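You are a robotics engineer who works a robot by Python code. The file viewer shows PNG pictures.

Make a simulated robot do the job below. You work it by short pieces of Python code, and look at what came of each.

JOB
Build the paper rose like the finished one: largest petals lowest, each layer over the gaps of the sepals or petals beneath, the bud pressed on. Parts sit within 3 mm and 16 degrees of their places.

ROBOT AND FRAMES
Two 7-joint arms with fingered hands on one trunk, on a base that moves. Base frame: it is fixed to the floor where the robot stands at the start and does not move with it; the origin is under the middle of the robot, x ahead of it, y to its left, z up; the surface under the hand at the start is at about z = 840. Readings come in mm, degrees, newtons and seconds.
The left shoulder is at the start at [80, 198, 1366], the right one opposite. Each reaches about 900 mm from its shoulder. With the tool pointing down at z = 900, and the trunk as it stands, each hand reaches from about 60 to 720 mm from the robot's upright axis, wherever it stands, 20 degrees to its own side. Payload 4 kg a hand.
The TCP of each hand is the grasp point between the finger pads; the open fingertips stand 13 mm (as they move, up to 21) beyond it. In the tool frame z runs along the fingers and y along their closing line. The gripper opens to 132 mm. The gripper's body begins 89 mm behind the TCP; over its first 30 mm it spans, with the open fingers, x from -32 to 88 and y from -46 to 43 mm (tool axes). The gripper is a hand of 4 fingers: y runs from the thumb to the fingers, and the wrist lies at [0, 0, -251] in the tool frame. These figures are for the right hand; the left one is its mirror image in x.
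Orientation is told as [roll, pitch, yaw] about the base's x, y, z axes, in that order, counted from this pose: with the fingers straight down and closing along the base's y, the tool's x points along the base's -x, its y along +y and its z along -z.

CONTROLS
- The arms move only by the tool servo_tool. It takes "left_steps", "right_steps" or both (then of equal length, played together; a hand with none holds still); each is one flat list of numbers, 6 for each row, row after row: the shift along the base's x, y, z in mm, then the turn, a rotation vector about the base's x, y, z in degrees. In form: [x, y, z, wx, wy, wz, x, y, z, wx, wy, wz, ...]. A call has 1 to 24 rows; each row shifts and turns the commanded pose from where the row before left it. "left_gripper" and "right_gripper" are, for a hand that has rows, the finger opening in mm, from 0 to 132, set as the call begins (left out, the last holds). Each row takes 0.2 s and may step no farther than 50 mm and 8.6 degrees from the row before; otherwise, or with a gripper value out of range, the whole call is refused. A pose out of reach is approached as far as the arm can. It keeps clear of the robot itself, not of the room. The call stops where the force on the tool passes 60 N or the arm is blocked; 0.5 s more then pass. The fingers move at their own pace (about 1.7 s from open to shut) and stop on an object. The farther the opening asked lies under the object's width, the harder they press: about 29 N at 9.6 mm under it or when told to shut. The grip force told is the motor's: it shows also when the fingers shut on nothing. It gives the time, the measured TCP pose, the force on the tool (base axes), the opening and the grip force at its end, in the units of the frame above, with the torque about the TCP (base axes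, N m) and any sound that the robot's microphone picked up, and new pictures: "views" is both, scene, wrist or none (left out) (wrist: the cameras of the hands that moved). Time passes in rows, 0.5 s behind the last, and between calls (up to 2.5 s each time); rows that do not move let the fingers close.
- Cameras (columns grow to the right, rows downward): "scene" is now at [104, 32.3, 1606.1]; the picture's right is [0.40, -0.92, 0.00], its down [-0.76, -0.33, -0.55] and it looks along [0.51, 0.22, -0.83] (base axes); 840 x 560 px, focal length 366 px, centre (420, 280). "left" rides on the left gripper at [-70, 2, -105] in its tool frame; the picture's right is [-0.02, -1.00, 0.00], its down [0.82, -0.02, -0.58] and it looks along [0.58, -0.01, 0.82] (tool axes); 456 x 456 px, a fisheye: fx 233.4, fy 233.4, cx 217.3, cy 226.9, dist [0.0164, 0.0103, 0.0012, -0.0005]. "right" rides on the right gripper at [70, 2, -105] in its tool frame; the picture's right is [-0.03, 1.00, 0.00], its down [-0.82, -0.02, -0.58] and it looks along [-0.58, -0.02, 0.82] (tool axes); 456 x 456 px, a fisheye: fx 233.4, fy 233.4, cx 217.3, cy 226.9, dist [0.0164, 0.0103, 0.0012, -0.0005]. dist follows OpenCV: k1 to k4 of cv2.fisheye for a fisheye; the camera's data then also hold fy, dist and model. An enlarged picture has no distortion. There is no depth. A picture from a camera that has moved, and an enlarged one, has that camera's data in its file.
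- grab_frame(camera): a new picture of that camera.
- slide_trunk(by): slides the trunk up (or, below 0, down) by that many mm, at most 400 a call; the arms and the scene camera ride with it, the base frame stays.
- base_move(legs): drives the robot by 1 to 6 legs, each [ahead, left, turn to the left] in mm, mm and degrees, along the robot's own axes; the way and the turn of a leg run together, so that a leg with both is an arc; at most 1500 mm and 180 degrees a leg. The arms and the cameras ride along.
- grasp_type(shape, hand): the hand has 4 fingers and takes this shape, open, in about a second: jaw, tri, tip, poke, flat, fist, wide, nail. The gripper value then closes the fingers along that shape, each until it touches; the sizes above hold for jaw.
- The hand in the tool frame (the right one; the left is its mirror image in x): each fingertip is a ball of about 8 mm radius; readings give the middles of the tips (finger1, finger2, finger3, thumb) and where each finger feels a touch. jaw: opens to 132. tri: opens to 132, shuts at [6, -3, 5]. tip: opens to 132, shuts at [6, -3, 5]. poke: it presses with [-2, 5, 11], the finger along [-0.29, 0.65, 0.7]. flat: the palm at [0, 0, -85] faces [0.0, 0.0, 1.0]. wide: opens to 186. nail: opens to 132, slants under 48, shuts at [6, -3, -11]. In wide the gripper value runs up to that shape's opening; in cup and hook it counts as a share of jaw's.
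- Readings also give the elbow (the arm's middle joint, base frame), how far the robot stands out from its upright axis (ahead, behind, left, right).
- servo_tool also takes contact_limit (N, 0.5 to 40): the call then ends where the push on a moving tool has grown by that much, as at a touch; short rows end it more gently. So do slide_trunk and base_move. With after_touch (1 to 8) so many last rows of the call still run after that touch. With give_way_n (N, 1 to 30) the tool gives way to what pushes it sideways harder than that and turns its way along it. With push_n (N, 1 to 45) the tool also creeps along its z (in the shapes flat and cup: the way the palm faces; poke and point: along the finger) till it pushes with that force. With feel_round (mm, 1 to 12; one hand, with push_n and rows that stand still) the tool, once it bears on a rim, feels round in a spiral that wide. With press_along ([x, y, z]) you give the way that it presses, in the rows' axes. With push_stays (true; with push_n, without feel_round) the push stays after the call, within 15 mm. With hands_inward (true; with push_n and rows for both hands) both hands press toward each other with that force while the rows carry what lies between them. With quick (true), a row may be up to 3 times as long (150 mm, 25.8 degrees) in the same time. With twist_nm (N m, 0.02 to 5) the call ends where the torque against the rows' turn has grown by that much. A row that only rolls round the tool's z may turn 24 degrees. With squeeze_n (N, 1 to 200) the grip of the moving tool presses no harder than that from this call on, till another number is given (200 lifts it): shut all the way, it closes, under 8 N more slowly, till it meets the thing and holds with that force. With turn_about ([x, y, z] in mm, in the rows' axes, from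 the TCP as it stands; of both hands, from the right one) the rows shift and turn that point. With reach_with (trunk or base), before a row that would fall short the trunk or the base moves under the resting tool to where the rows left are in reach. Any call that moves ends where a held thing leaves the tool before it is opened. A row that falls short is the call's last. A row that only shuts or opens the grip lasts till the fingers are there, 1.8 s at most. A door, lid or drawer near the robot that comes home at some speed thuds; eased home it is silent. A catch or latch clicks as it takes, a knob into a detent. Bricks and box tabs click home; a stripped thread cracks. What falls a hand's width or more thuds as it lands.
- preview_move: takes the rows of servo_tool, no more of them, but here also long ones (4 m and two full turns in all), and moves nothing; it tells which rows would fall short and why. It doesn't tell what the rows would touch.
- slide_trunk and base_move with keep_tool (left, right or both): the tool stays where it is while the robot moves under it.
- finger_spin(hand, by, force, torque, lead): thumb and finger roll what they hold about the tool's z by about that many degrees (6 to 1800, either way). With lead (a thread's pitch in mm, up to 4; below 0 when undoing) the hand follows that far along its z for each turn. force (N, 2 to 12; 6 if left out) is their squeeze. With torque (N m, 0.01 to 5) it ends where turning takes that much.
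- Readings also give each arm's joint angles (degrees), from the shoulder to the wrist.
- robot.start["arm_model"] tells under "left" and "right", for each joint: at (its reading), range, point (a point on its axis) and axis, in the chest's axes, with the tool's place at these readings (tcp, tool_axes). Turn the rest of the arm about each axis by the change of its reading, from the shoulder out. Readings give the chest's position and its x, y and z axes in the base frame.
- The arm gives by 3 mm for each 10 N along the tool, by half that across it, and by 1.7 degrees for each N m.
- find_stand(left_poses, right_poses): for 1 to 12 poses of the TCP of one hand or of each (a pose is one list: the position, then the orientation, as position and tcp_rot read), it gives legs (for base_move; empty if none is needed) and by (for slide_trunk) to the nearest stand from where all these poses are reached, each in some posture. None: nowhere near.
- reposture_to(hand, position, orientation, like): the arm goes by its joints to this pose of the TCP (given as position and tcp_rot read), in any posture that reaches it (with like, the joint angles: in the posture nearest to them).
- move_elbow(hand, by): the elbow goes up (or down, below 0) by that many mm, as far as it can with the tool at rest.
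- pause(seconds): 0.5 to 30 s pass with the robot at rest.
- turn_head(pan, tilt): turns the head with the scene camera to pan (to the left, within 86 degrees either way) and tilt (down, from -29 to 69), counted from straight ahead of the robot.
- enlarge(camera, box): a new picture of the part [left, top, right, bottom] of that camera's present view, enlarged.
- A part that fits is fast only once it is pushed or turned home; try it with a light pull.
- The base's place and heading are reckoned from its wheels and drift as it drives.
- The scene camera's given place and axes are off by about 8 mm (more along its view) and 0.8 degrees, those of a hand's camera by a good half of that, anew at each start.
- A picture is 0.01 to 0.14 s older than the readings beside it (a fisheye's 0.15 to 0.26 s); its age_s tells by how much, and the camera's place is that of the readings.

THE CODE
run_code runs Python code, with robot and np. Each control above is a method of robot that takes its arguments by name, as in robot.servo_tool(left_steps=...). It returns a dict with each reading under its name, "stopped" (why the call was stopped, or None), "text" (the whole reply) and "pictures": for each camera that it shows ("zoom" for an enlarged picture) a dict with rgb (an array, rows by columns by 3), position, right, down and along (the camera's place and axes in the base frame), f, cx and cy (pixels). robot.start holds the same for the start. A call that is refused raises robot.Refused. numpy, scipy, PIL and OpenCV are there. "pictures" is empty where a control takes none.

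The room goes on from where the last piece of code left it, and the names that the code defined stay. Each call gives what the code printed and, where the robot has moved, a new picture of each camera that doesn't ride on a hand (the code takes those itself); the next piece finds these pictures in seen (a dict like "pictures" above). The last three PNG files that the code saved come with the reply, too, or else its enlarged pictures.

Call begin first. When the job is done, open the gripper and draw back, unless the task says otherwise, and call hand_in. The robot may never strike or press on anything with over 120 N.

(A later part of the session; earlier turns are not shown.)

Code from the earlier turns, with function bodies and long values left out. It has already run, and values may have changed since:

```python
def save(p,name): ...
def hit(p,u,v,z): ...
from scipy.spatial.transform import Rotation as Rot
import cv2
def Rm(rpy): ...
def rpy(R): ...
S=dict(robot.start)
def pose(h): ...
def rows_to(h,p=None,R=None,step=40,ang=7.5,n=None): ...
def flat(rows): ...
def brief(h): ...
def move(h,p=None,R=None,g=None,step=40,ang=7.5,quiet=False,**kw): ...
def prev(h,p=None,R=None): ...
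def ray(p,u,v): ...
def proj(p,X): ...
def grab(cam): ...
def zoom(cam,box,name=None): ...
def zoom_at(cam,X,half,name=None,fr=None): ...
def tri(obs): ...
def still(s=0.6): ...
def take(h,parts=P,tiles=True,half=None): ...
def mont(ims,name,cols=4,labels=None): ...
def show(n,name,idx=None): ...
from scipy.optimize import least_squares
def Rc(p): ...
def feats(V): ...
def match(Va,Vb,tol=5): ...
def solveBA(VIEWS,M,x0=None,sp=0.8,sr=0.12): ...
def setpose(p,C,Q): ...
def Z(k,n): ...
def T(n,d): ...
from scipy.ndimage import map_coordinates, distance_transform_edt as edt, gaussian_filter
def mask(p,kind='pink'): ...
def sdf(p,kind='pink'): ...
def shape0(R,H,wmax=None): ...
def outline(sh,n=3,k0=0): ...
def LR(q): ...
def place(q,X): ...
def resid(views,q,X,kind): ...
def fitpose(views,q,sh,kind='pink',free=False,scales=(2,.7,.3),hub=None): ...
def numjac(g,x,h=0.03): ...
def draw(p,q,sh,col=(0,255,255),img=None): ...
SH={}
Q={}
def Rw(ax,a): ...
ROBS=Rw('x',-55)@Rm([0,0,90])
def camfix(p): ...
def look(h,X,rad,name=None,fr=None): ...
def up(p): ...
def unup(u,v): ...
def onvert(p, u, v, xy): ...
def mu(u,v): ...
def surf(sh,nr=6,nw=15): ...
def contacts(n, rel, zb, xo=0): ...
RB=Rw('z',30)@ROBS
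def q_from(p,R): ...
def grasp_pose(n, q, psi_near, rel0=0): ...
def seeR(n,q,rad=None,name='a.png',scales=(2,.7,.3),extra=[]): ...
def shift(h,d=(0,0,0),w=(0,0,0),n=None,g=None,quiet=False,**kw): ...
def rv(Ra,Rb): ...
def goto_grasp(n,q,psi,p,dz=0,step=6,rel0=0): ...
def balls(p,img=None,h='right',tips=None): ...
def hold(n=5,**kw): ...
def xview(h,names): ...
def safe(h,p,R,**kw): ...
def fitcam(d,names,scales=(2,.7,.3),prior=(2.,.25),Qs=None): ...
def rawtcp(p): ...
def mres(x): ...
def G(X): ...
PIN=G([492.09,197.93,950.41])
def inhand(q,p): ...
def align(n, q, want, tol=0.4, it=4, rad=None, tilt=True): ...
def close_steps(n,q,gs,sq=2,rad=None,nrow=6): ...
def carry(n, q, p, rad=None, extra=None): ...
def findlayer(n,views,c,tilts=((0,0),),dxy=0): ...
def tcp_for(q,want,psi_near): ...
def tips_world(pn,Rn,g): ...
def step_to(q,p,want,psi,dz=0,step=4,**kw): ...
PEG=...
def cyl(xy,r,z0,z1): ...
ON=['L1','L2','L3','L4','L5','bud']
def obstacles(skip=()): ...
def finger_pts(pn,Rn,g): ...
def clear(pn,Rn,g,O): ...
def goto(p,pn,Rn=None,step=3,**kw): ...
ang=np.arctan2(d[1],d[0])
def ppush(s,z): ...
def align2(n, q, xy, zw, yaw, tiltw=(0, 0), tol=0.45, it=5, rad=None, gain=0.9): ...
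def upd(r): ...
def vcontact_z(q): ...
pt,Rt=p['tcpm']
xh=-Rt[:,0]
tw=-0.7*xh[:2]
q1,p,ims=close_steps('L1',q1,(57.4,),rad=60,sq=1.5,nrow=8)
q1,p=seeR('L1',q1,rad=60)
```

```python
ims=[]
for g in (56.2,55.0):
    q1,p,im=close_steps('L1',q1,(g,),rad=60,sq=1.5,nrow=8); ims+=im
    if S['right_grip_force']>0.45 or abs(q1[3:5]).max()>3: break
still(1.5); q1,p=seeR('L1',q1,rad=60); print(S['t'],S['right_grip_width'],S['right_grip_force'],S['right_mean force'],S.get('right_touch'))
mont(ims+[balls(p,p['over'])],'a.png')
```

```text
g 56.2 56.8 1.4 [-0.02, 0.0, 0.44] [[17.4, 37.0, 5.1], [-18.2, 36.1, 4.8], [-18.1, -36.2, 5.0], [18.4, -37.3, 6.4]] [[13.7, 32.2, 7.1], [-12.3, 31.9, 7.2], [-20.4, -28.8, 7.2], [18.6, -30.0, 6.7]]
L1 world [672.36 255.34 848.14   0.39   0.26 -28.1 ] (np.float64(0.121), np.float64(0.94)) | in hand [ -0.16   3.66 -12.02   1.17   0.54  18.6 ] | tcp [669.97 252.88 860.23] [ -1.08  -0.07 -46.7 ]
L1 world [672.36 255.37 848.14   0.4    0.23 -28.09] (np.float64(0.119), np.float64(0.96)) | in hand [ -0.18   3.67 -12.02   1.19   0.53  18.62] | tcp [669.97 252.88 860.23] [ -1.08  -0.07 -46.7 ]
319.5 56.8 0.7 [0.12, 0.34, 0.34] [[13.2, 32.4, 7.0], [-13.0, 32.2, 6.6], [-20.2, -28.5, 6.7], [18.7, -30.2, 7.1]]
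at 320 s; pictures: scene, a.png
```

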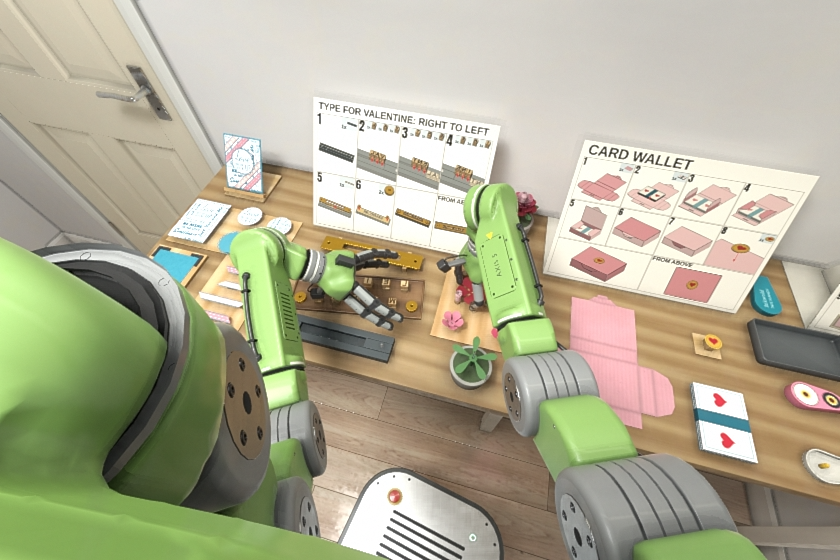

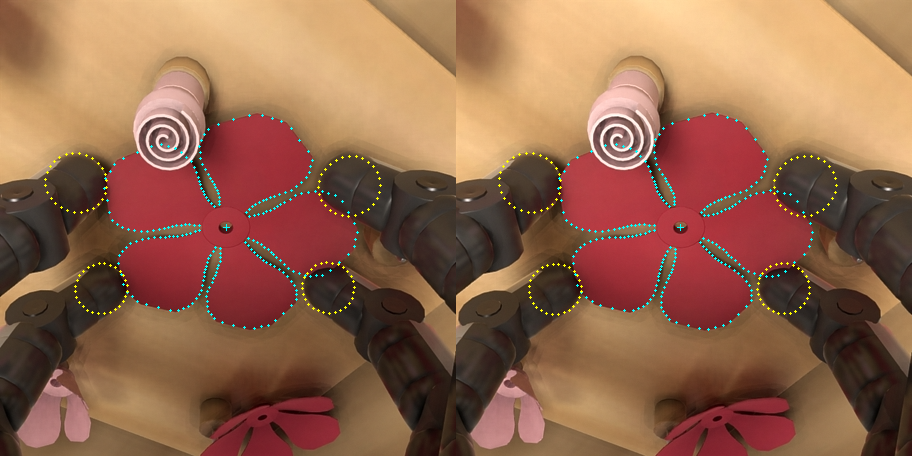

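```python
shift('right',[0,0,5],n=5)
q1,p=carry('L1',q1,p,60); print(S['t'],S['right_grip_width'],S['right_grip_force'],S.get('right_touch')); ims=[balls(p,p['over'])]
still(2); q1,p=seeR('L1',q1,rad=60); print(S['t'],S['right_grip_width'],S['right_grip_force'],S.get('right_touch'))
pl=look('left',q1[:3]+[0,0,5],60)
mont(ims+[balls(p,p['over']),up(pl)],'a.png')
```

```text
right [669.0, 251.5, 866.5] [-1.2, -0.1, -46.5] F [-1.0, 0.2, 0.5] w 56.6 gf 0.5 stop None t 320.9
L1 world [672.06 254.12 853.71   0.22   0.32 -28.16] (np.float64(0.108), np.float64(0.96)) | in hand [ -0.13   3.75 -12.51   1.05   0.46  18.53] | tcp [669.59 251.64 866.29] [ -1.12  -0.08 -46.68]
322.0 56.6 0.6 [[13.3, 32.7, 6.2], [-13.7, 32.1, 7.0], [-18.8, -29.3, 7.1], [18.8, -29.6, 6.8]]
L1 world [672.03 254.13 853.78   0.19   0.43 -28.21] (np.float64(0.096), np.float64(0.97)) | in hand [ -0.16   3.74 -12.44   0.95   0.51  18.48] | tcp [669.59 251.63 866.29] [ -1.13  -0.08 -46.68]
324.6 56.6 0.7 [[12.8, 31.8, 7.0], [-12.6, 31.9, 7.2], [-19.0, -29.3, 7.0], [18.7, -29.6, 6.8]]
at 325 s; pictures: scene, a.png
```

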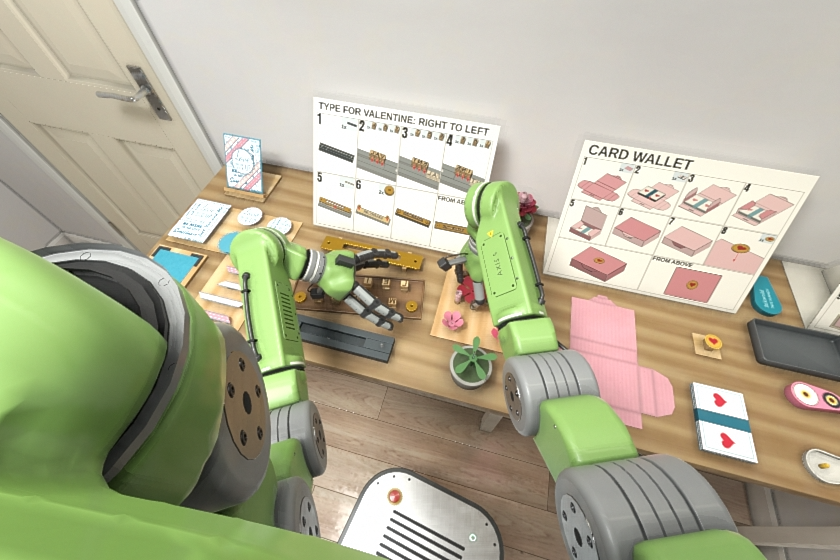

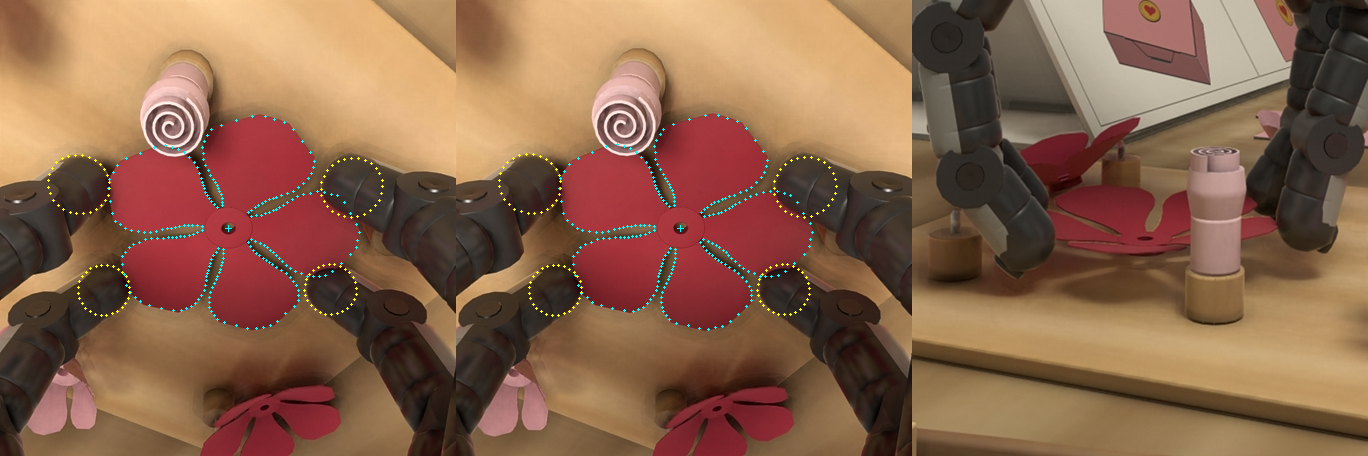

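```python
q1,p,ims=close_steps('L1',q1,(52.5,),rad=60,sq=1.3,nrow=8)
for i in range(2):
    still(2); q1,p=seeR('L1',q1,rad=60); print(S['t'],S['right_grip_width'],S['right_grip_force'],S.get('right_touch'))
mont(ims+[balls(p,p['over'])],'a.png')
```

```text
g 52.5 56.2 1.0 [0.1, -0.22, 0.02] [[18.0, 35.9, 6.0], [-18.5, 36.0, 5.3], [-17.6, -36.5, 6.0], [18.4, -37.3, 6.4]] [[13.5, 32.1, 7.4], [-13.7, 31.9, 6.5], [-20.4, -29.0, 7.3], [19.3, -29.6, 7.2]]
L1 world [672.05 254.06 853.59   0.15   0.45 -28.03] (np.float64(0.101), np.float64(0.96)) | in hand [ -0.09   3.7  -12.63   0.9    0.49  18.65] | tcp [669.59 251.63 866.29] [ -1.13  -0.08 -46.68]
L1 world [672.06 254.05 853.6    0.13   0.42 -28.02] (np.float64(0.101), np.float64(0.97)) | in hand [ -0.08   3.71 -12.62   0.91   0.46  18.67] | tcp [669.59 251.64 866.29] [ -1.12  -0.08 -46.68]
329.6 56.2 1.6 [[12.5, 31.4, 6.8], [-14.0, 31.8, 6.9], [-20.7, -29.4, 6.5], [18.9, -30.4, 6.6]]
L1 world [672.07 254.04 853.58   0.13   0.45 -28.03] (np.float64(0.101), np.float64(0.96)) | in hand [ -0.06   3.7  -12.64   0.88   0.48  18.66] | tcp [669.59 251.63 866.29] [ -1.13  -0.08 -46.68]
332.2 56.2 1.1 [[12.8, 31.6, 6.8], [-14.5, 32.1, 6.9], [-20.3, -28.7, 7.0], [18.7, -29.9, 7.0]]
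at 332 s; pictures: scene, a.png
```

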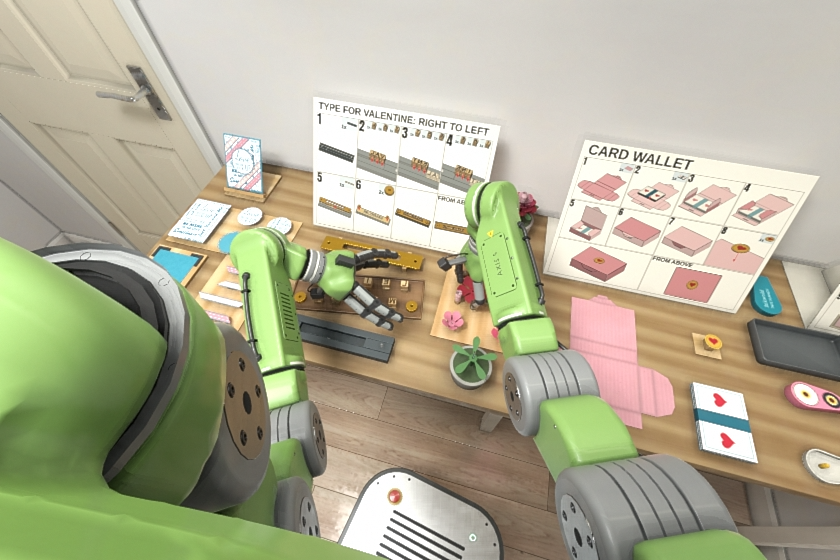

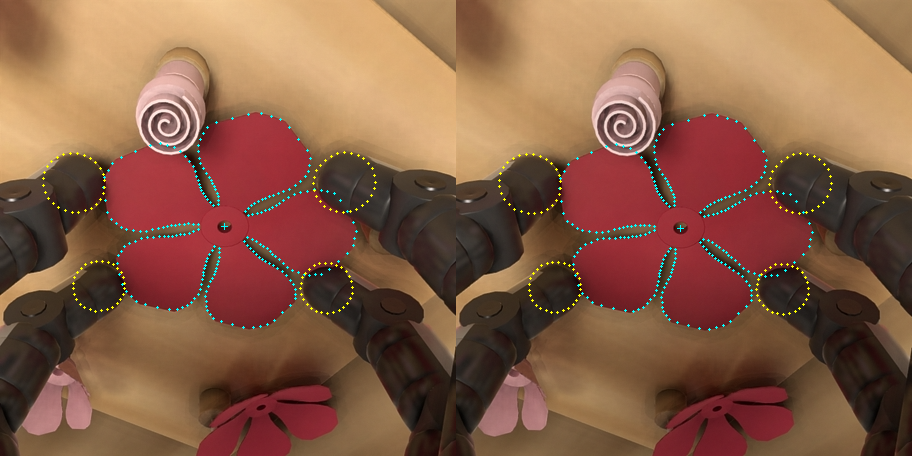

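```python
def ease(h,d,w=(0,0,0),vmax=8,amax=3,quiet=False,**kw):
    d=np.array(d,float); w=np.array(w,float)
    n=int(np.clip(np.ceil(max(np.linalg.norm(d)/vmax,np.linalg.norm(w)/amax)*1.57),3,24))
    s=(1-np.cos(np.linspace(0,np.pi,n+1)))/2
    r=upd(robot.servo_tool(**{h+'_steps':flat([list(d*x)+list(w*x) for x in np.diff(s)])},**kw))
    if not quiet: brief(h)
    return r
ease('right',[3,-3,42],vmax=5)
q1,p=carry('L1',q1,p,60)
r=upd(robot.slide_trunk(by=45)); brief('right'); brief('left'); print(S['chest position'])
q1,p=carry('L1',q1,p,60)
ROB=Rw('z',5)@ROBS
safe('left',[495,335,942],ROB); print(S['left_joint angles'])
still(); pl=look('left',PIN-[0,0,12],40)
mont([balls(p,p['over']),up(pl),up(grab('left'))],'a.png')
prev('right',[492,198,975],pose('right')[1])
```

```text
right [673.7, 249.5, 906.8] [-1.1, -0.1, -46.7] F [0.2, -0.1, 0.7] w 56.1 gf 1.1 stop None t 335.1
L1 world [676.64 252.28 893.2   -0.12  -0.03 -27.93] (np.float64(0.191), np.float64(0.93)) | in hand [  0.38   3.71 -13.24   1.07   0.03  18.75] | tcp [673.85 250.21 906.51] [ -1.13  -0.13 -46.67]
right [674.1, 248.5, 952.0] [-1.2, -0.1, -46.7] F [0.0, -0.2, -0.2] w 56.1 gf 1.3 stop None t 337.4
left [557.7, 402.0, 973.3] [-0.2, 54.8, 119.8] F [-0.2, 0.1, -0.3] w 132.0 gf 0.1 stop None t 337.4
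[116.8, 155.0, 1361.0]
L1 world [675.88 250.48 939.15  -0.03   0.34 -27.98] (np.float64(0.239), np.float64(0.78)) | in hand [  0.27   3.63 -13.06   0.87   0.28  18.72] | tcp [673.24 248.37 952.28] [ -1.14  -0.07 -46.69]
left [494.0, 334.9, 943.2] [0.1, 55.0, 95.1] F [0.5, 0.5, 0.3] w 132.0 gf 0.1 stop None t 339.8
[33.6, -31.5, 63.3, 64.2, 123.3, -159.2, -122.6]
every row is in reach
right fingertips at the last pose, as now bent (base frame): [[506.0, 236.0, 968.0], [530.0, 210.0, 968.0], [478.0, 161.0, 969.0], [453.0, 186.0, 969.0]]
at 340 s; pictures: scene, a.png
```

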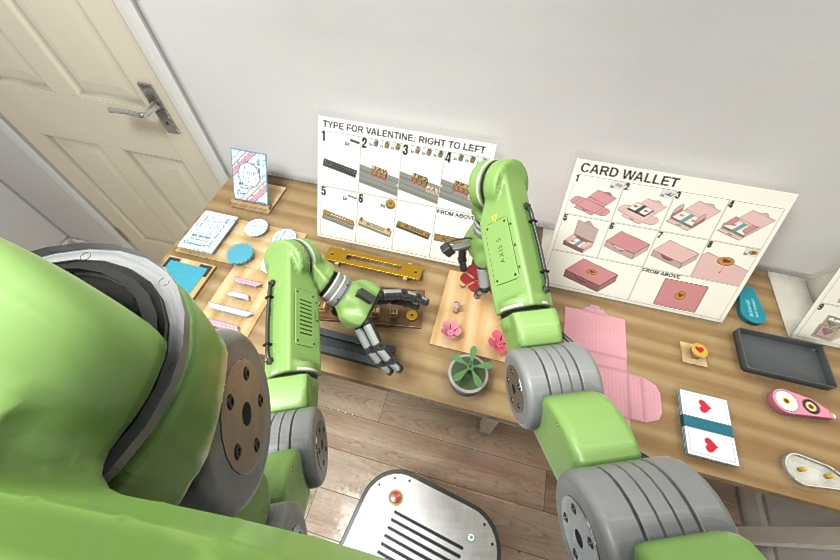

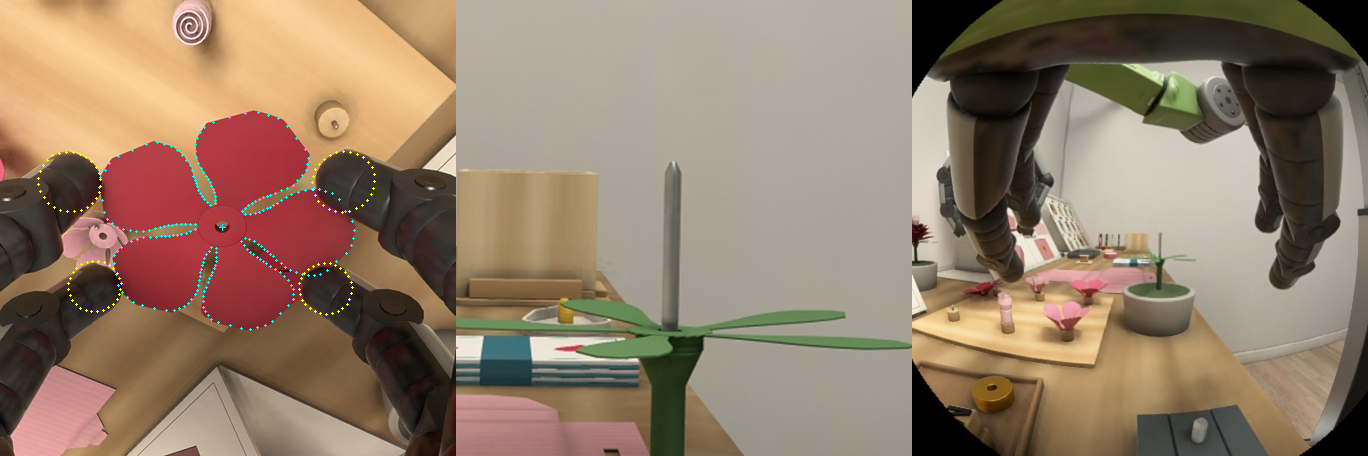

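```python
def to_layer(q,p,qt,**kw):
    # move the hand so that the held layer goes from q to qt
    pt,Rt=p['tcpm']; dR=LR(qt)@LR(q).T; pn=np.array(qt[:3])+dR@(pt-q[:3])
    return ease('right',pn-pt,Rot.from_matrix(dR).as_rotvec(degrees=True),**kw)
def near72(a,b): return b+((a-b+36)%72-36)
YAW=dict(L1=45.4,L2=9.4,L3=45.4,L4=9.4,L5=45.4)
ease('right',[-20,-15,28],vmax=8)
q1,p=carry('L1',q1,p,60)
qt=np.array([PIN[0],PIN[1],PIN[2]+3.7+12,0,0,near72(YAW['L1'],q1[5])])
to_layer(q1,p,qt,vmax=14)
q1,p=carry('L1',q1,p,60)
pl=look('left',PIN+[0,0,0],45)
ps=look('right',Q['pin'][:3],55)
mont([balls(p,p['over']),draw(ps,Q['pin'],SH['pin']),up(dict(rgb=draw(pl,q1,SH['L1'])))],'a.png'); print(S['right_joint angles'])
```

```text
right [652.5, 234.2, 979.1] [-1.1, -0.1, -46.7] F [0.2, 0.5, -0.5] w 56.0 gf 1.3 stop None t 342.1
L1 world [655.93 236.81 965.28  -0.08   0.   -27.88] (np.float64(0.241), np.float64(0.76)) | in hand [  0.44   3.7  -13.41   1.07   0.03  18.83] | tcp [653.11 234.79 978.76] [ -1.13  -0.09 -46.72]
right [490.2, 194.1, 978.8] [-1.2, 0.2, -45.2] F [-0.8, 0.6, -1.1] w 55.6 gf 1.0 stop None t 347.2
L1 world [493.07 197.68 964.67   0.39   0.29 -26.39] (np.float64(0.175), np.float64(0.84)) | in hand [  0.29   3.68 -13.54   0.9    0.36  18.88] | tcp [490.4  195.42 978.27] [ -0.83   0.12 -45.27]
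[-38.7, -15.4, 58.0, 74.9, 105.2, 164.5, 99.3]
at 348 s; pictures: scene, a.png
```

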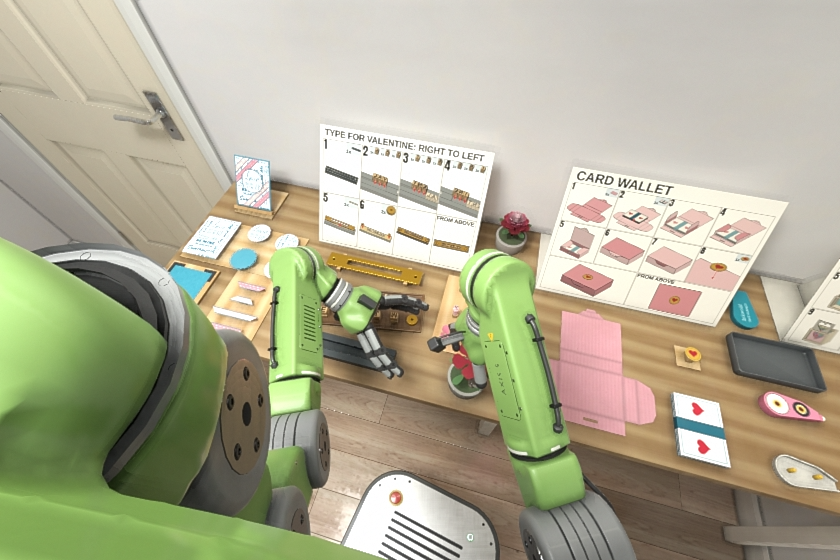

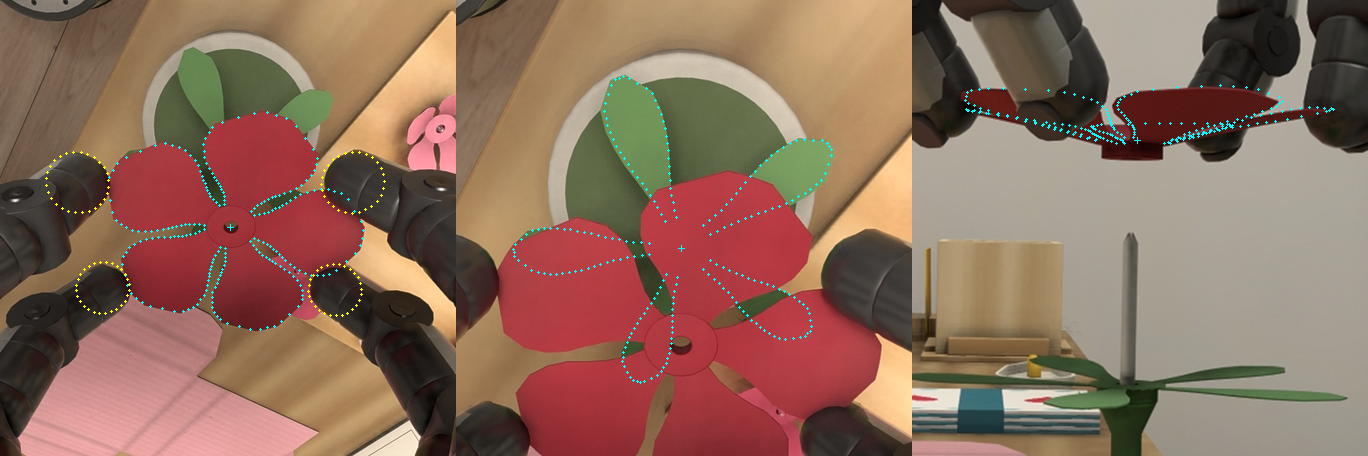

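```python
def rect(pl,c=None,S_=(-16,16),Z_=(-14,18),res=0.07):
    c=PIN if c is None else np.array(c); d=c-pl['position']; d[2]=0; d/=np.linalg.norm(d); e=np.array([d[1],-d[0],0])
    s=np.arange(S_[0],S_[1],res); z=np.arange(Z_[1],Z_[0],-res)
    X=c+s[None,:,None]*e+z[:,None,None]*np.array([0,0,1.]); uv=proj(pl,X.reshape(-1,3)).reshape(len(z),len(s),2).astype(np.float32)-.5
    return cv2.remap(pl['rgb'],uv[...,0],uv[...,1],cv2.INTER_CUBIC),s,z,e
def pin_s(im,s,z,z0,z1):
    rows=im[(z>z0)&(z<z1)].astype(float).mean(0); g=np.linalg.norm(np.gradient(gaussian_filter(rows,(1,0)),axis=0),axis=1)
    k=int(round(2.95/(s[1]-s[0]))); sc=g[:-k]*g[k:]; sc[abs(s[:-k]+1.5)>3]=0; i=sc.argmax(); return (s[i]+s[i+k])/2
def hub_s(im,s,z,zmin,zmax):
    I=im.astype(float); m=((I[...,0]-I[...,1])/(I.sum(2)+1)>0.12)&(abs(s)<9.5)[None]&((z>zmin)&(z<zmax))[:,None]
    w=m.sum(1)*(s[1]-s[0]); rows=np.where(w>9)[0]; rb=rows.max(); sel=range(rb-int(1.6/.07),rb-int(.6/.07))
    L=np.mean([s[m[r]].min() for r in sel]); R_=np.mean([s[m[r]].max() for r in sel]); return (L+R_)/2,R_-L,z[rb]
def ticks(im,s,z,marks=()):
    im=im.copy()
    for a in range(int(s[0]),int(s[-1])+1): cv2.line(im,(int(np.searchsorted(s,a)),0),(int(np.searchsorted(s,a)),10 if a%5==0 else 4),(255,255,0),1)
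    for a in range(int(z[-1]),int(z[0])+1):
        r=int(np.searchsorted(-z,-a)); cv2.line(im,(0,r),(10 if a%5==0 else 4,r),(255,255,0),1)
        if a%5==0: cv2.putText(im,str(a),(12,r+4),0,0.4,(255,255,0),1)
    for a,col in marks: 
        x=int(np.searchsorted(s,a)); im[::4,x]=col
    return im
def refine_cam(p,ps,refs):
    # shift the camera (translation only, across the view) so that the fixed parts fit
    C0,Q0=ps['position'].copy(),Rc(ps); d=PIN-C0; d[2]=0; d/=np.linalg.norm(d); e=np.array([d[1],-d[0],0])
    def g(x,sc=None):
        setpose(ps,C0+x,Q0)
        r=np.concatenate([resid([ps],Q[n],outline(SH[n],k0=3),'green' if n=='pin' else 'pink') for n in refs])
        if sc is None: return r
        return np.concatenate([np.sign(r)*sc*np.sqrt(np.log1p((r/sc)**2)),x*0.8])
    x=np.zeros(3)
    for sc in (.7,.3):
        gg=lambda x:g(x,sc); x=least_squares(gg,x,jac=lambda x:numjac(gg,x),max_nfev=15).x
    r=g(x); return x,e,(abs(r)<.4).sum()
def offset(n,q,p,refs=('pin',),zr=(-1.5,16),pz=(-8,-3)):
    q,p=carry(n,q,p,np.hypot(*SH[n][-1,:2])*1.3+8)
    ps=look('right',Q['pin'][:3],55); x,e2,nin=refine_cam(p,ps,refs)
    o2=(q[:3]+x-PIN)@e2; o2raw=(q[:3]-PIN)@e2
    pl=look('left',PIN,22); im,s,z,e1=rect(pl)
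    sp=pin_s(im,s,z,*pz)
    try: sh,w,zb=hub_s(im,s,z,*zr)
    except Exception as ex: sh,w,zb=np.nan,np.nan,np.nan
    off=np.linalg.solve(np.array([e1[:2],e2[:2]]),[sh-sp,o2]) 
    print(f'left: pin {sp:.2f} hub {sh:.2f} w {w:.1f} bottom {zb:.1f} | right lat {o2:.2f} (raw {o2raw:.2f}, cam shift {x.round(2)}, n {nin}) | off {off.round(2)} | by right only {(q[:3]+x-PIN).round(2)} F {S["right_mean force"]} gf {S["right_grip_force"]}')
    return q,p,off,zb,[p['over'],draw(ps,Q['pin'],SH['pin']),ticks(im,s,z,[(sp,(0,255,0))]+([(sh,(0,255,255))] if sh==sh else []))]
ease('right',[0,0,-10],vmax=3)
q1,p,off,zb,ims=offset('L1',q1,p)
mont(ims,'a.png')
```

```text
right [491.3, 195.7, 968.3] [-0.8, 0.1, -45.2] F [0.3, -0.1, 0.2] w 55.6 gf 1.4 stop None t 349.7
L1 world [494.08 197.76 955.49   0.49   0.45 -26.48] (np.float64(0.168), np.float64(0.88)) | in hand [  0.17   3.7  -13.32   0.85   0.58  18.79] | tcp [491.48 195.4  968.86] [ -0.82   0.08 -45.27]
left: pin -1.23 hub -0.78 w 11.7 bottom 4.3 | right lat 0.39 (raw -0.77, cam shift [-1.47 -0.16  0.1 ], n 21) | off [-0.45 -0.1 ] | by right only [-0.13 -0.43  7.87] F [0.09, 0.06, 0.19] gf 1.4
at 351 s; pictures: scene, a.png
```

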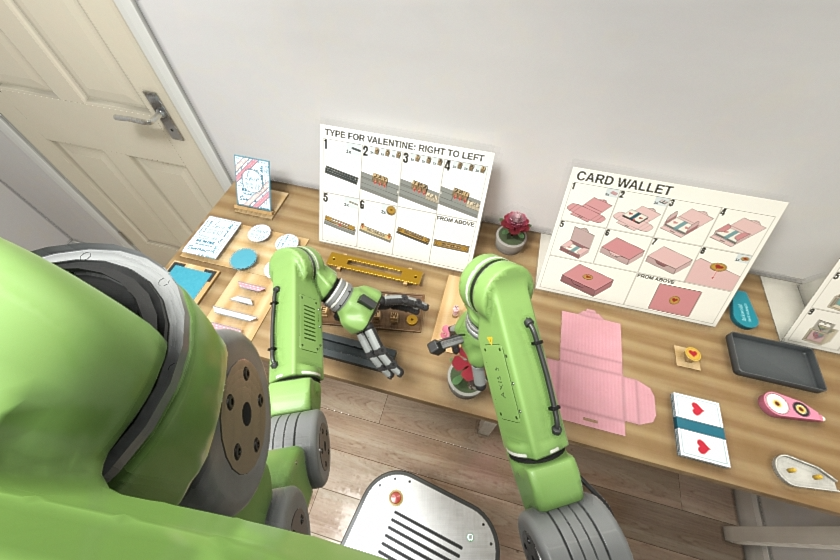

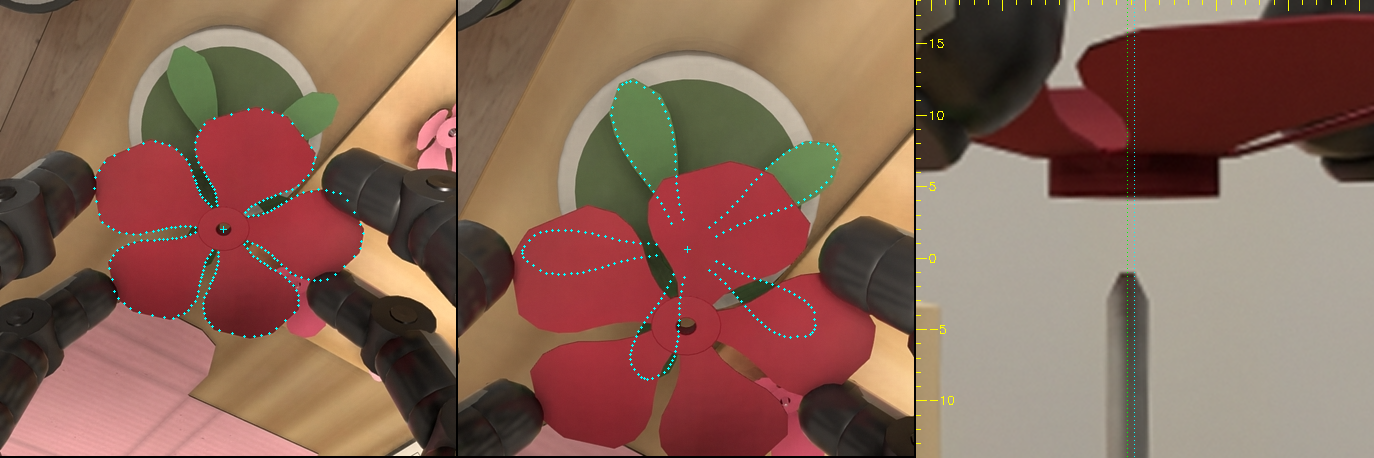

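```python
shift('right',[-off[0],-off[1],-4],n=4)
q1,p,off,zb,ims=offset('L1',q1,p)
for i in range(2):
    if np.linalg.norm(off)<0.8: break
    shift('right',[-off[0]*.8,-off[1]*.8,0],n=2); q1,p,off,zb,ims=offset('L1',q1,p)
if np.linalg.norm(off)<0.8:
    shift('right',[-off[0]*.7,-off[1]*.7,-6],n=8)
    q1,p,off,zb,im2=offset('L1',q1,p,zr=(-10,10),pz=(-13.5,-10)); ims+=im2
mont(ims,'a.png',cols=3)
```

```text
right [489.6, 195.5, 964.9] [-0.8, 0.1, -45.2] F [0.1, -0.2, 1.0] w 55.6 gf 1.4 stop None t 351.7
L1 world [492.27 197.98 950.97   0.5    0.42 -26.43] (np.float64(0.158), np.float64(0.89)) | in hand [  0.13   3.69 -13.34   0.88   0.53  18.84] | tcp [489.72 195.59 964.36] [ -0.83   0.12 -45.26]
left: pin -1.23 hub -0.50 w 11.7 bottom -0.1 | right lat 0.66 (raw 0.37, cam shift [-0.  -0.4  0.2], n 14) | off [-0.72 -0.22] | by right only [-0.48 -0.45  3.45] F [-0.42, 0.12, 0.01] gf 1.4
right [489.6, 193.8, 956.4] [-0.8, 0.1, -45.2] F [0.6, -0.7, -0.4] w 56.0 gf 1.2 stop None t 354.8
L1 world [492.71 196.91 943.38   0.62   0.72 -26.5 ] (np.float64(0.149), np.float64(0.89)) | in hand [ -0.01   3.8  -13.61   0.77   0.81  18.75] | tcp [490.19 194.35 957.04] [ -0.84   0.14 -45.25]
left: pin -1.23 hub -1.20 w 11.7 bottom -6.8 | right lat 0.57 (raw 0.82, cam shift [0.17 0.17 0.09], n 7) | off [ 0.01 -0.81] | by right only [ 0.14 -0.94 -4.25] F [0.12, 0.45, 0.24] gf 1.0
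at 356 s; pictures: scene, a.png
```

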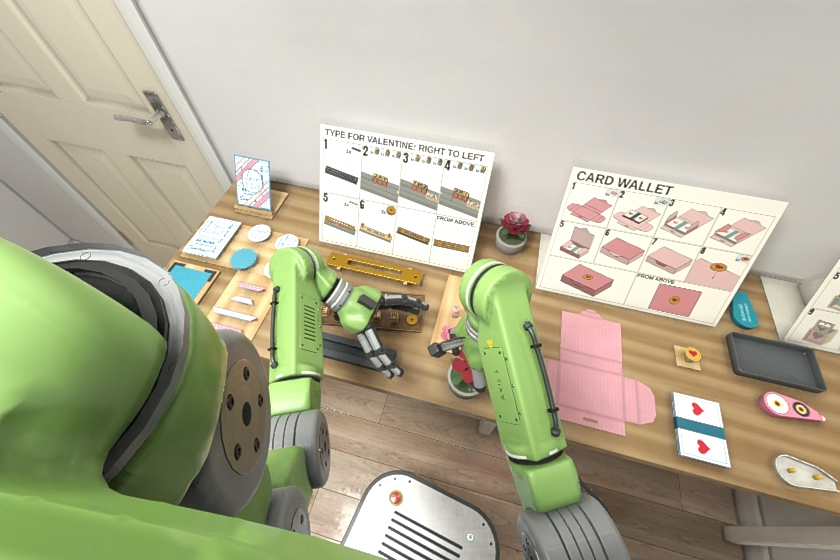

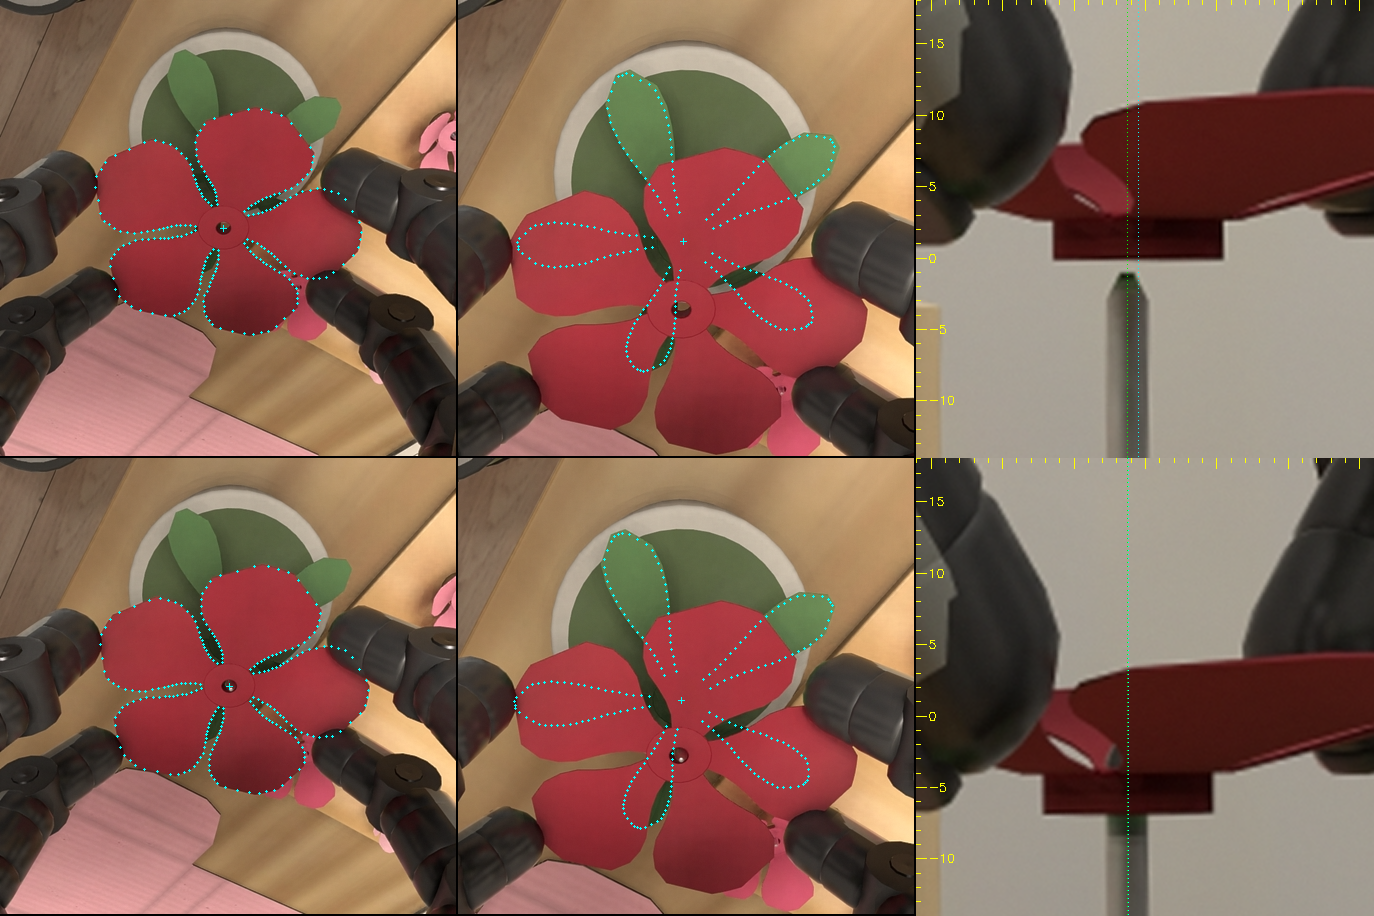

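```python
def side_hub(zc,hw=9.5):
    pl=look('left',PIN+[0,0,zc],24); im,s,z,e1=rect(pl,Z_=(zc-16,zc+16)); return pl,im,s,z,e1
SP=-1.23; ZT=-1.0
ims=[]
for dz in (-7,-7.5,-7):
    shift('right',[-off[0]*.7,-off[1]*.6,dz],n=8,quiet=True)
    q1,p=carry('L1',q1,p,58); zb+=dz
    pl,im,s,z,e1=side_hub(zb); sh,w,zb=hub_s(im,s,z,zb-4,zb+10)
    off=np.array([-(sh-SP),q1[1]-PIN[1]]); print('hub',round(sh,2),round(w,1),'bottom under tip',round(zb-ZT,1),'off',off.round(2),S['right_mean force'],S['right_grip_force'])
    ims+=[p['over'],ticks(im,s,z,[(SP,(0,255,0))])]
    if abs(q1[3:5]).max()>4: break
mont(ims,'a.png',cols=4)
```

```text
L1 world [494.24 197.96 936.37   0.96   1.68 -26.67] (np.float64(0.137), np.float64(0.9)) | in hand [ -0.27   3.65 -13.94   0.28   1.78  18.6 ] | tcp [491.99 195.32 950.36] [ -0.81   0.08 -45.26]
hub -1.93 11.8 bottom under tip -13.0 off [ 0.7  -0.07] [-0.62, 0.55, 0.12] 1.6
L1 world [493.11 197.09 920.2    0.03  -0.18 -26.55] (np.float64(0.111), np.float64(0.94)) | in hand [  1.54   3.25 -23.17   0.99  -0.22  18.68] | tcp [489.99 196.1  943.42] [ -0.84   0.12 -45.23]
hub -0.0 19.0 bottom under tip -24.4 off [-1.23 -0.94] [0.0, -0.36, 0.1] 0.1
L1 world [492.57 197.89 921.06   1.45  -3.05 -25.18] (np.float64(0.131), np.float64(0.92)) | in hand [  1.55   2.17 -16.06   3.96  -1.21  20.04] | tcp [490.11 197.59 937.15] [ -0.77   0.09 -45.23]
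hub -0.7 11.7 bottom under tip -29.1 off [-0.53 -0.14] [0.51, -0.25, 1.96] 0.2
at 365 s; pictures: scene, a.png
```

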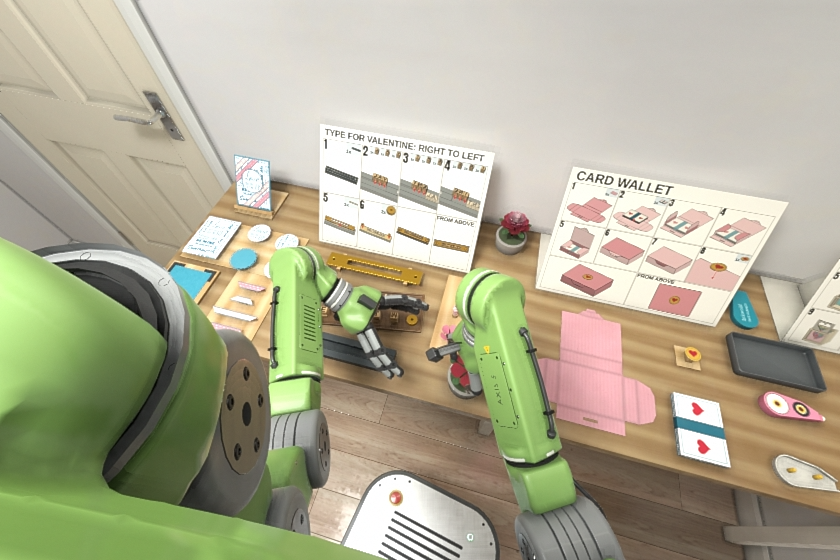

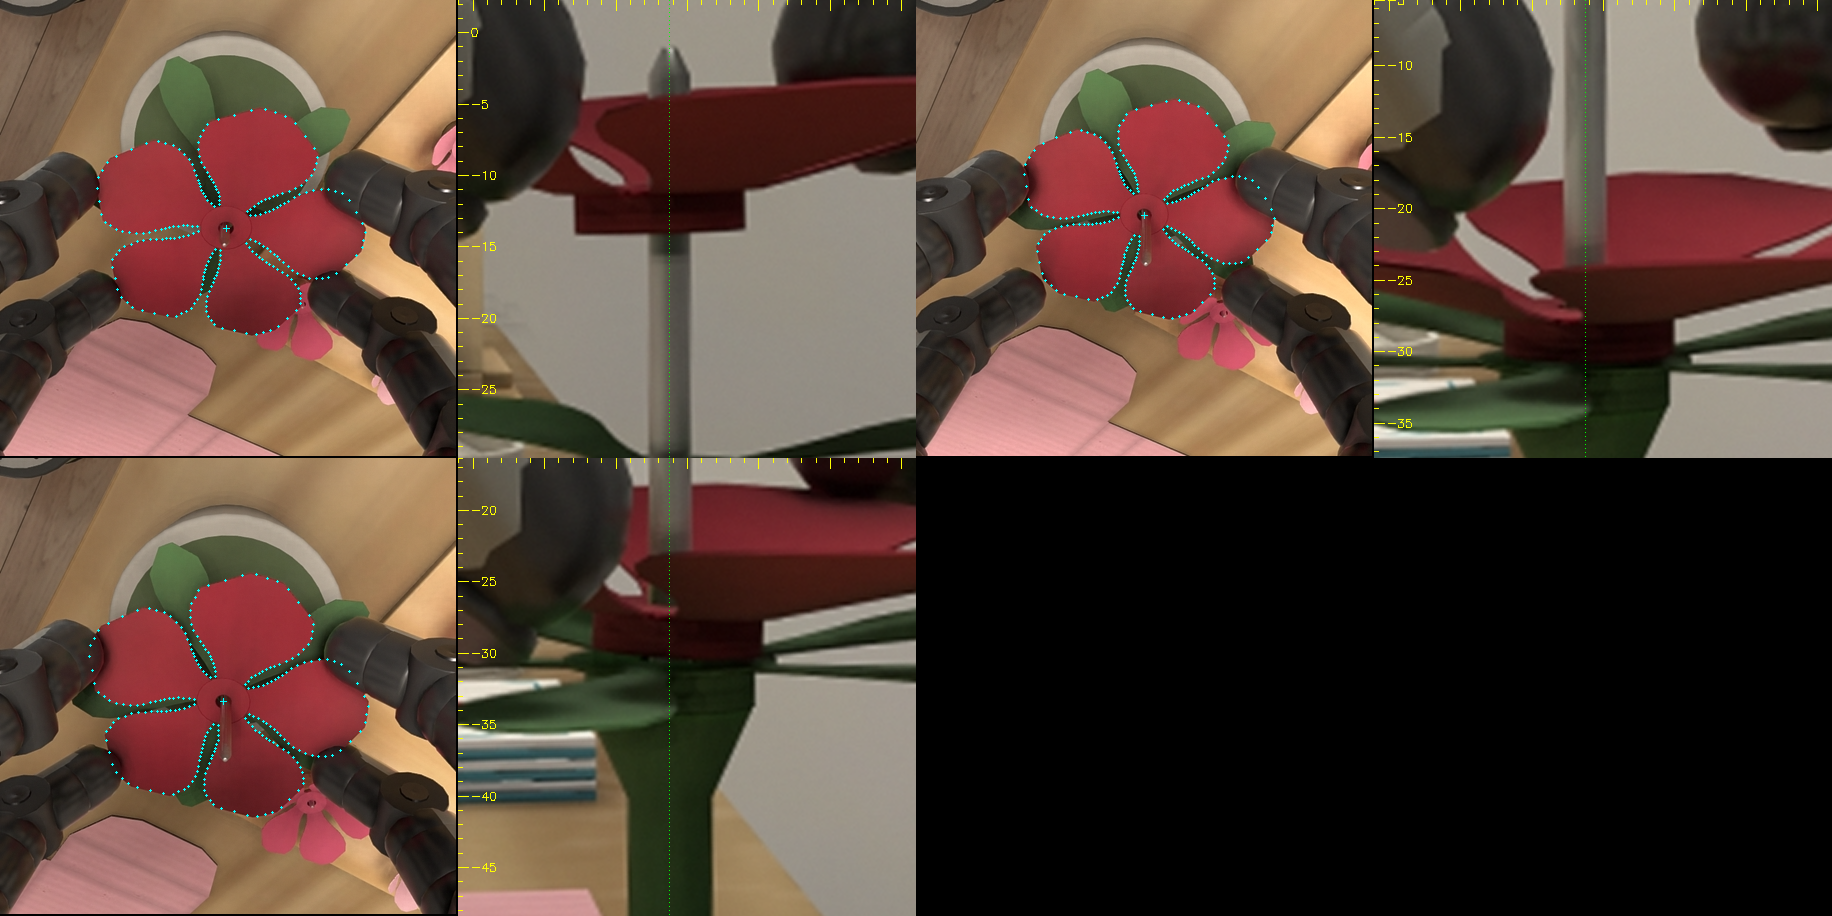

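```python
shift('right',[0,0,7],n=5)
hold(5,right_gripper=80)
shift('right',[0,0,28],n=6)
q1,p=seeR('L1',np.array([*PIN[:2],920.5,0,0,-26]),rad=55)
pl=look('left',PIN+[0,0,-18],48)
mont([p['over'],up(pl)],'a.png')
```

```text
right [491.7, 196.2, 943.2] [-0.8, 0.1, -45.2] F [0.3, -1.0, -0.3] w 52.2 gf 0.0 stop None t 366.3
right [491.0, 197.0, 970.8] [-0.8, 0.1, -45.2] F [0.6, 0.4, -0.4] w 79.2 gf 0.1 stop None t 369.4
L1 world [493.03 197.74 920.93  -0.14  -0.15 -23.85] (np.float64(0.088), np.float64(1.0)) | in hand [  1.68   2.04 -50.29   0.84  -0.3   21.4 ] | tcp [490.99 197.95 971.24] [ -0.84   0.1  -45.25]
at 370 s; pictures: scene, a.png
```

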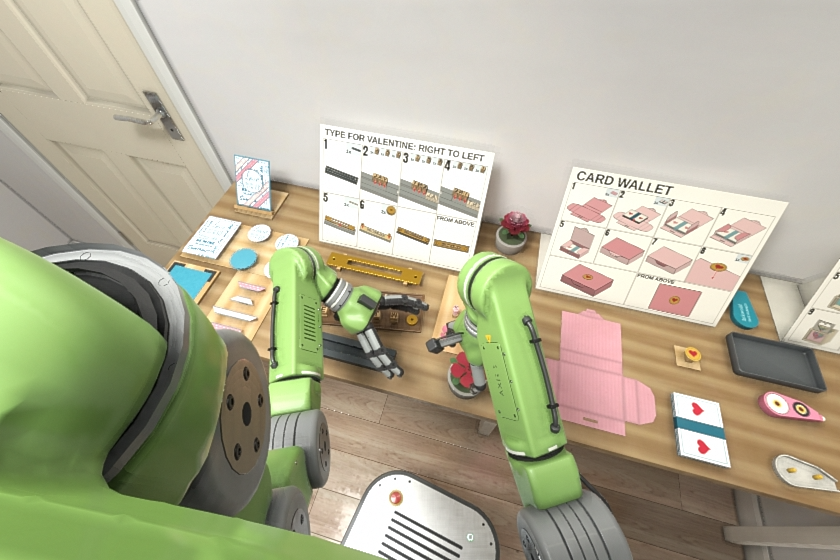

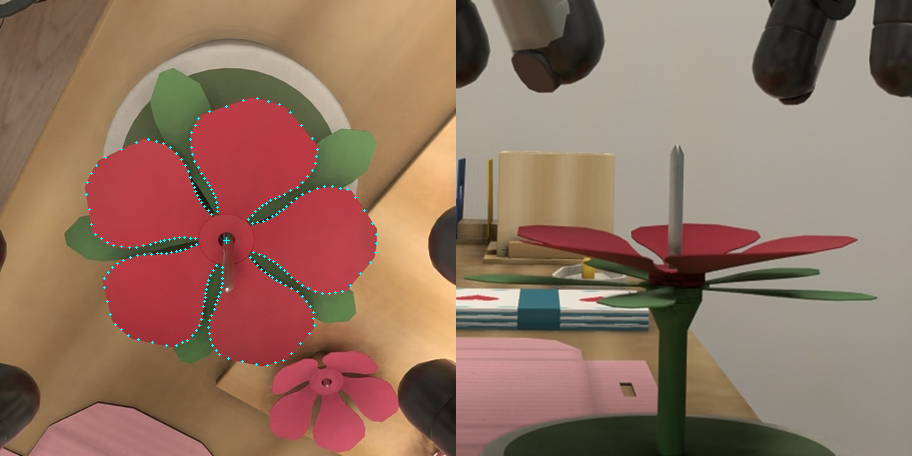

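```python
Q['L1']=np.array([*PIN[:2],920.6,0,0,q1[5]]); ON.remove('L1')
ease('right',[90,10,5],vmax=25)
safe('left',[560,400,930],RB)
move('right',[680,215,945],Rm([0,0,7.3]),g=130)
r=upd(robot.slide_trunk(by=-50,keep_tool='both')); print(S['chest position']); brief('left')
safe('right',[738,232,915],Rm([0,0,7.3]))
q2,p=seeR('L2',Q['L2'],rad=60)
cA=T('L2',{0:(92,331),1:(555,292),2:(997,227),3:(1374,160),4:(56,497),5:(496,772),6:(1117,806)}); cB=T('L1',{0:(362,291),4:(150,780),5:(798,812),6:(1343,612)}); print(cA,cB)
pl=look('left',q2[:3]+[0,0,8],50)
mont([p['full'],p['over'],up(pl)],'a.png')
```

```text
right [581.1, 208.5, 977.2] [-1.0, 0.1, -45.2] F [0.7, 0.2, 0.9] w 79.2 gf 0.0 stop None t 371.5
left [558.1, 400.2, 929.7] [0.1, 54.9, 120.1] F [0.0, -0.1, 0.6] w 132.0 gf 0.2 stop None t 372.7
right [679.5, 213.8, 942.7] [0.0, 0.1, 7.4] F [-0.7, -0.6, 1.0] w 131.2 gf 0.0 stop None t 374.8
[116.1, 155.6, 1346.4]
left [560.3, 400.8, 932.7] [0.0, 54.9, 120.1] F [-0.1, 0.1, 0.0] w 132.0 gf 0.1 stop None t 377.4
right [739.2, 230.6, 914.5] [0.0, 0.1, 7.1] F [0.4, 0.8, -0.2] w 131.3 gf 0.1 stop None t 378.4
L2 world [749.16 196.11 848.35  -6.98  14.51  25.28] (np.float64(0.072), np.float64(1.0)) | in hand [  3.75 -37.94 -64.85  -5.12  15.19  18.17] | tcp [740.83 233.3  913.2 ] [-0.01  0.07  7.1 ]
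(array([773.07, 148.58, 844.1 ]), array([0.34, 0.3 , 0.22, 0.42, 0.35, 0.2 , 0.12])) (array([741.91, 335.97, 843.85]), array([0.62, 0.31, 0.35, 0.46]))
at 379 s; pictures: scene, a.png
```

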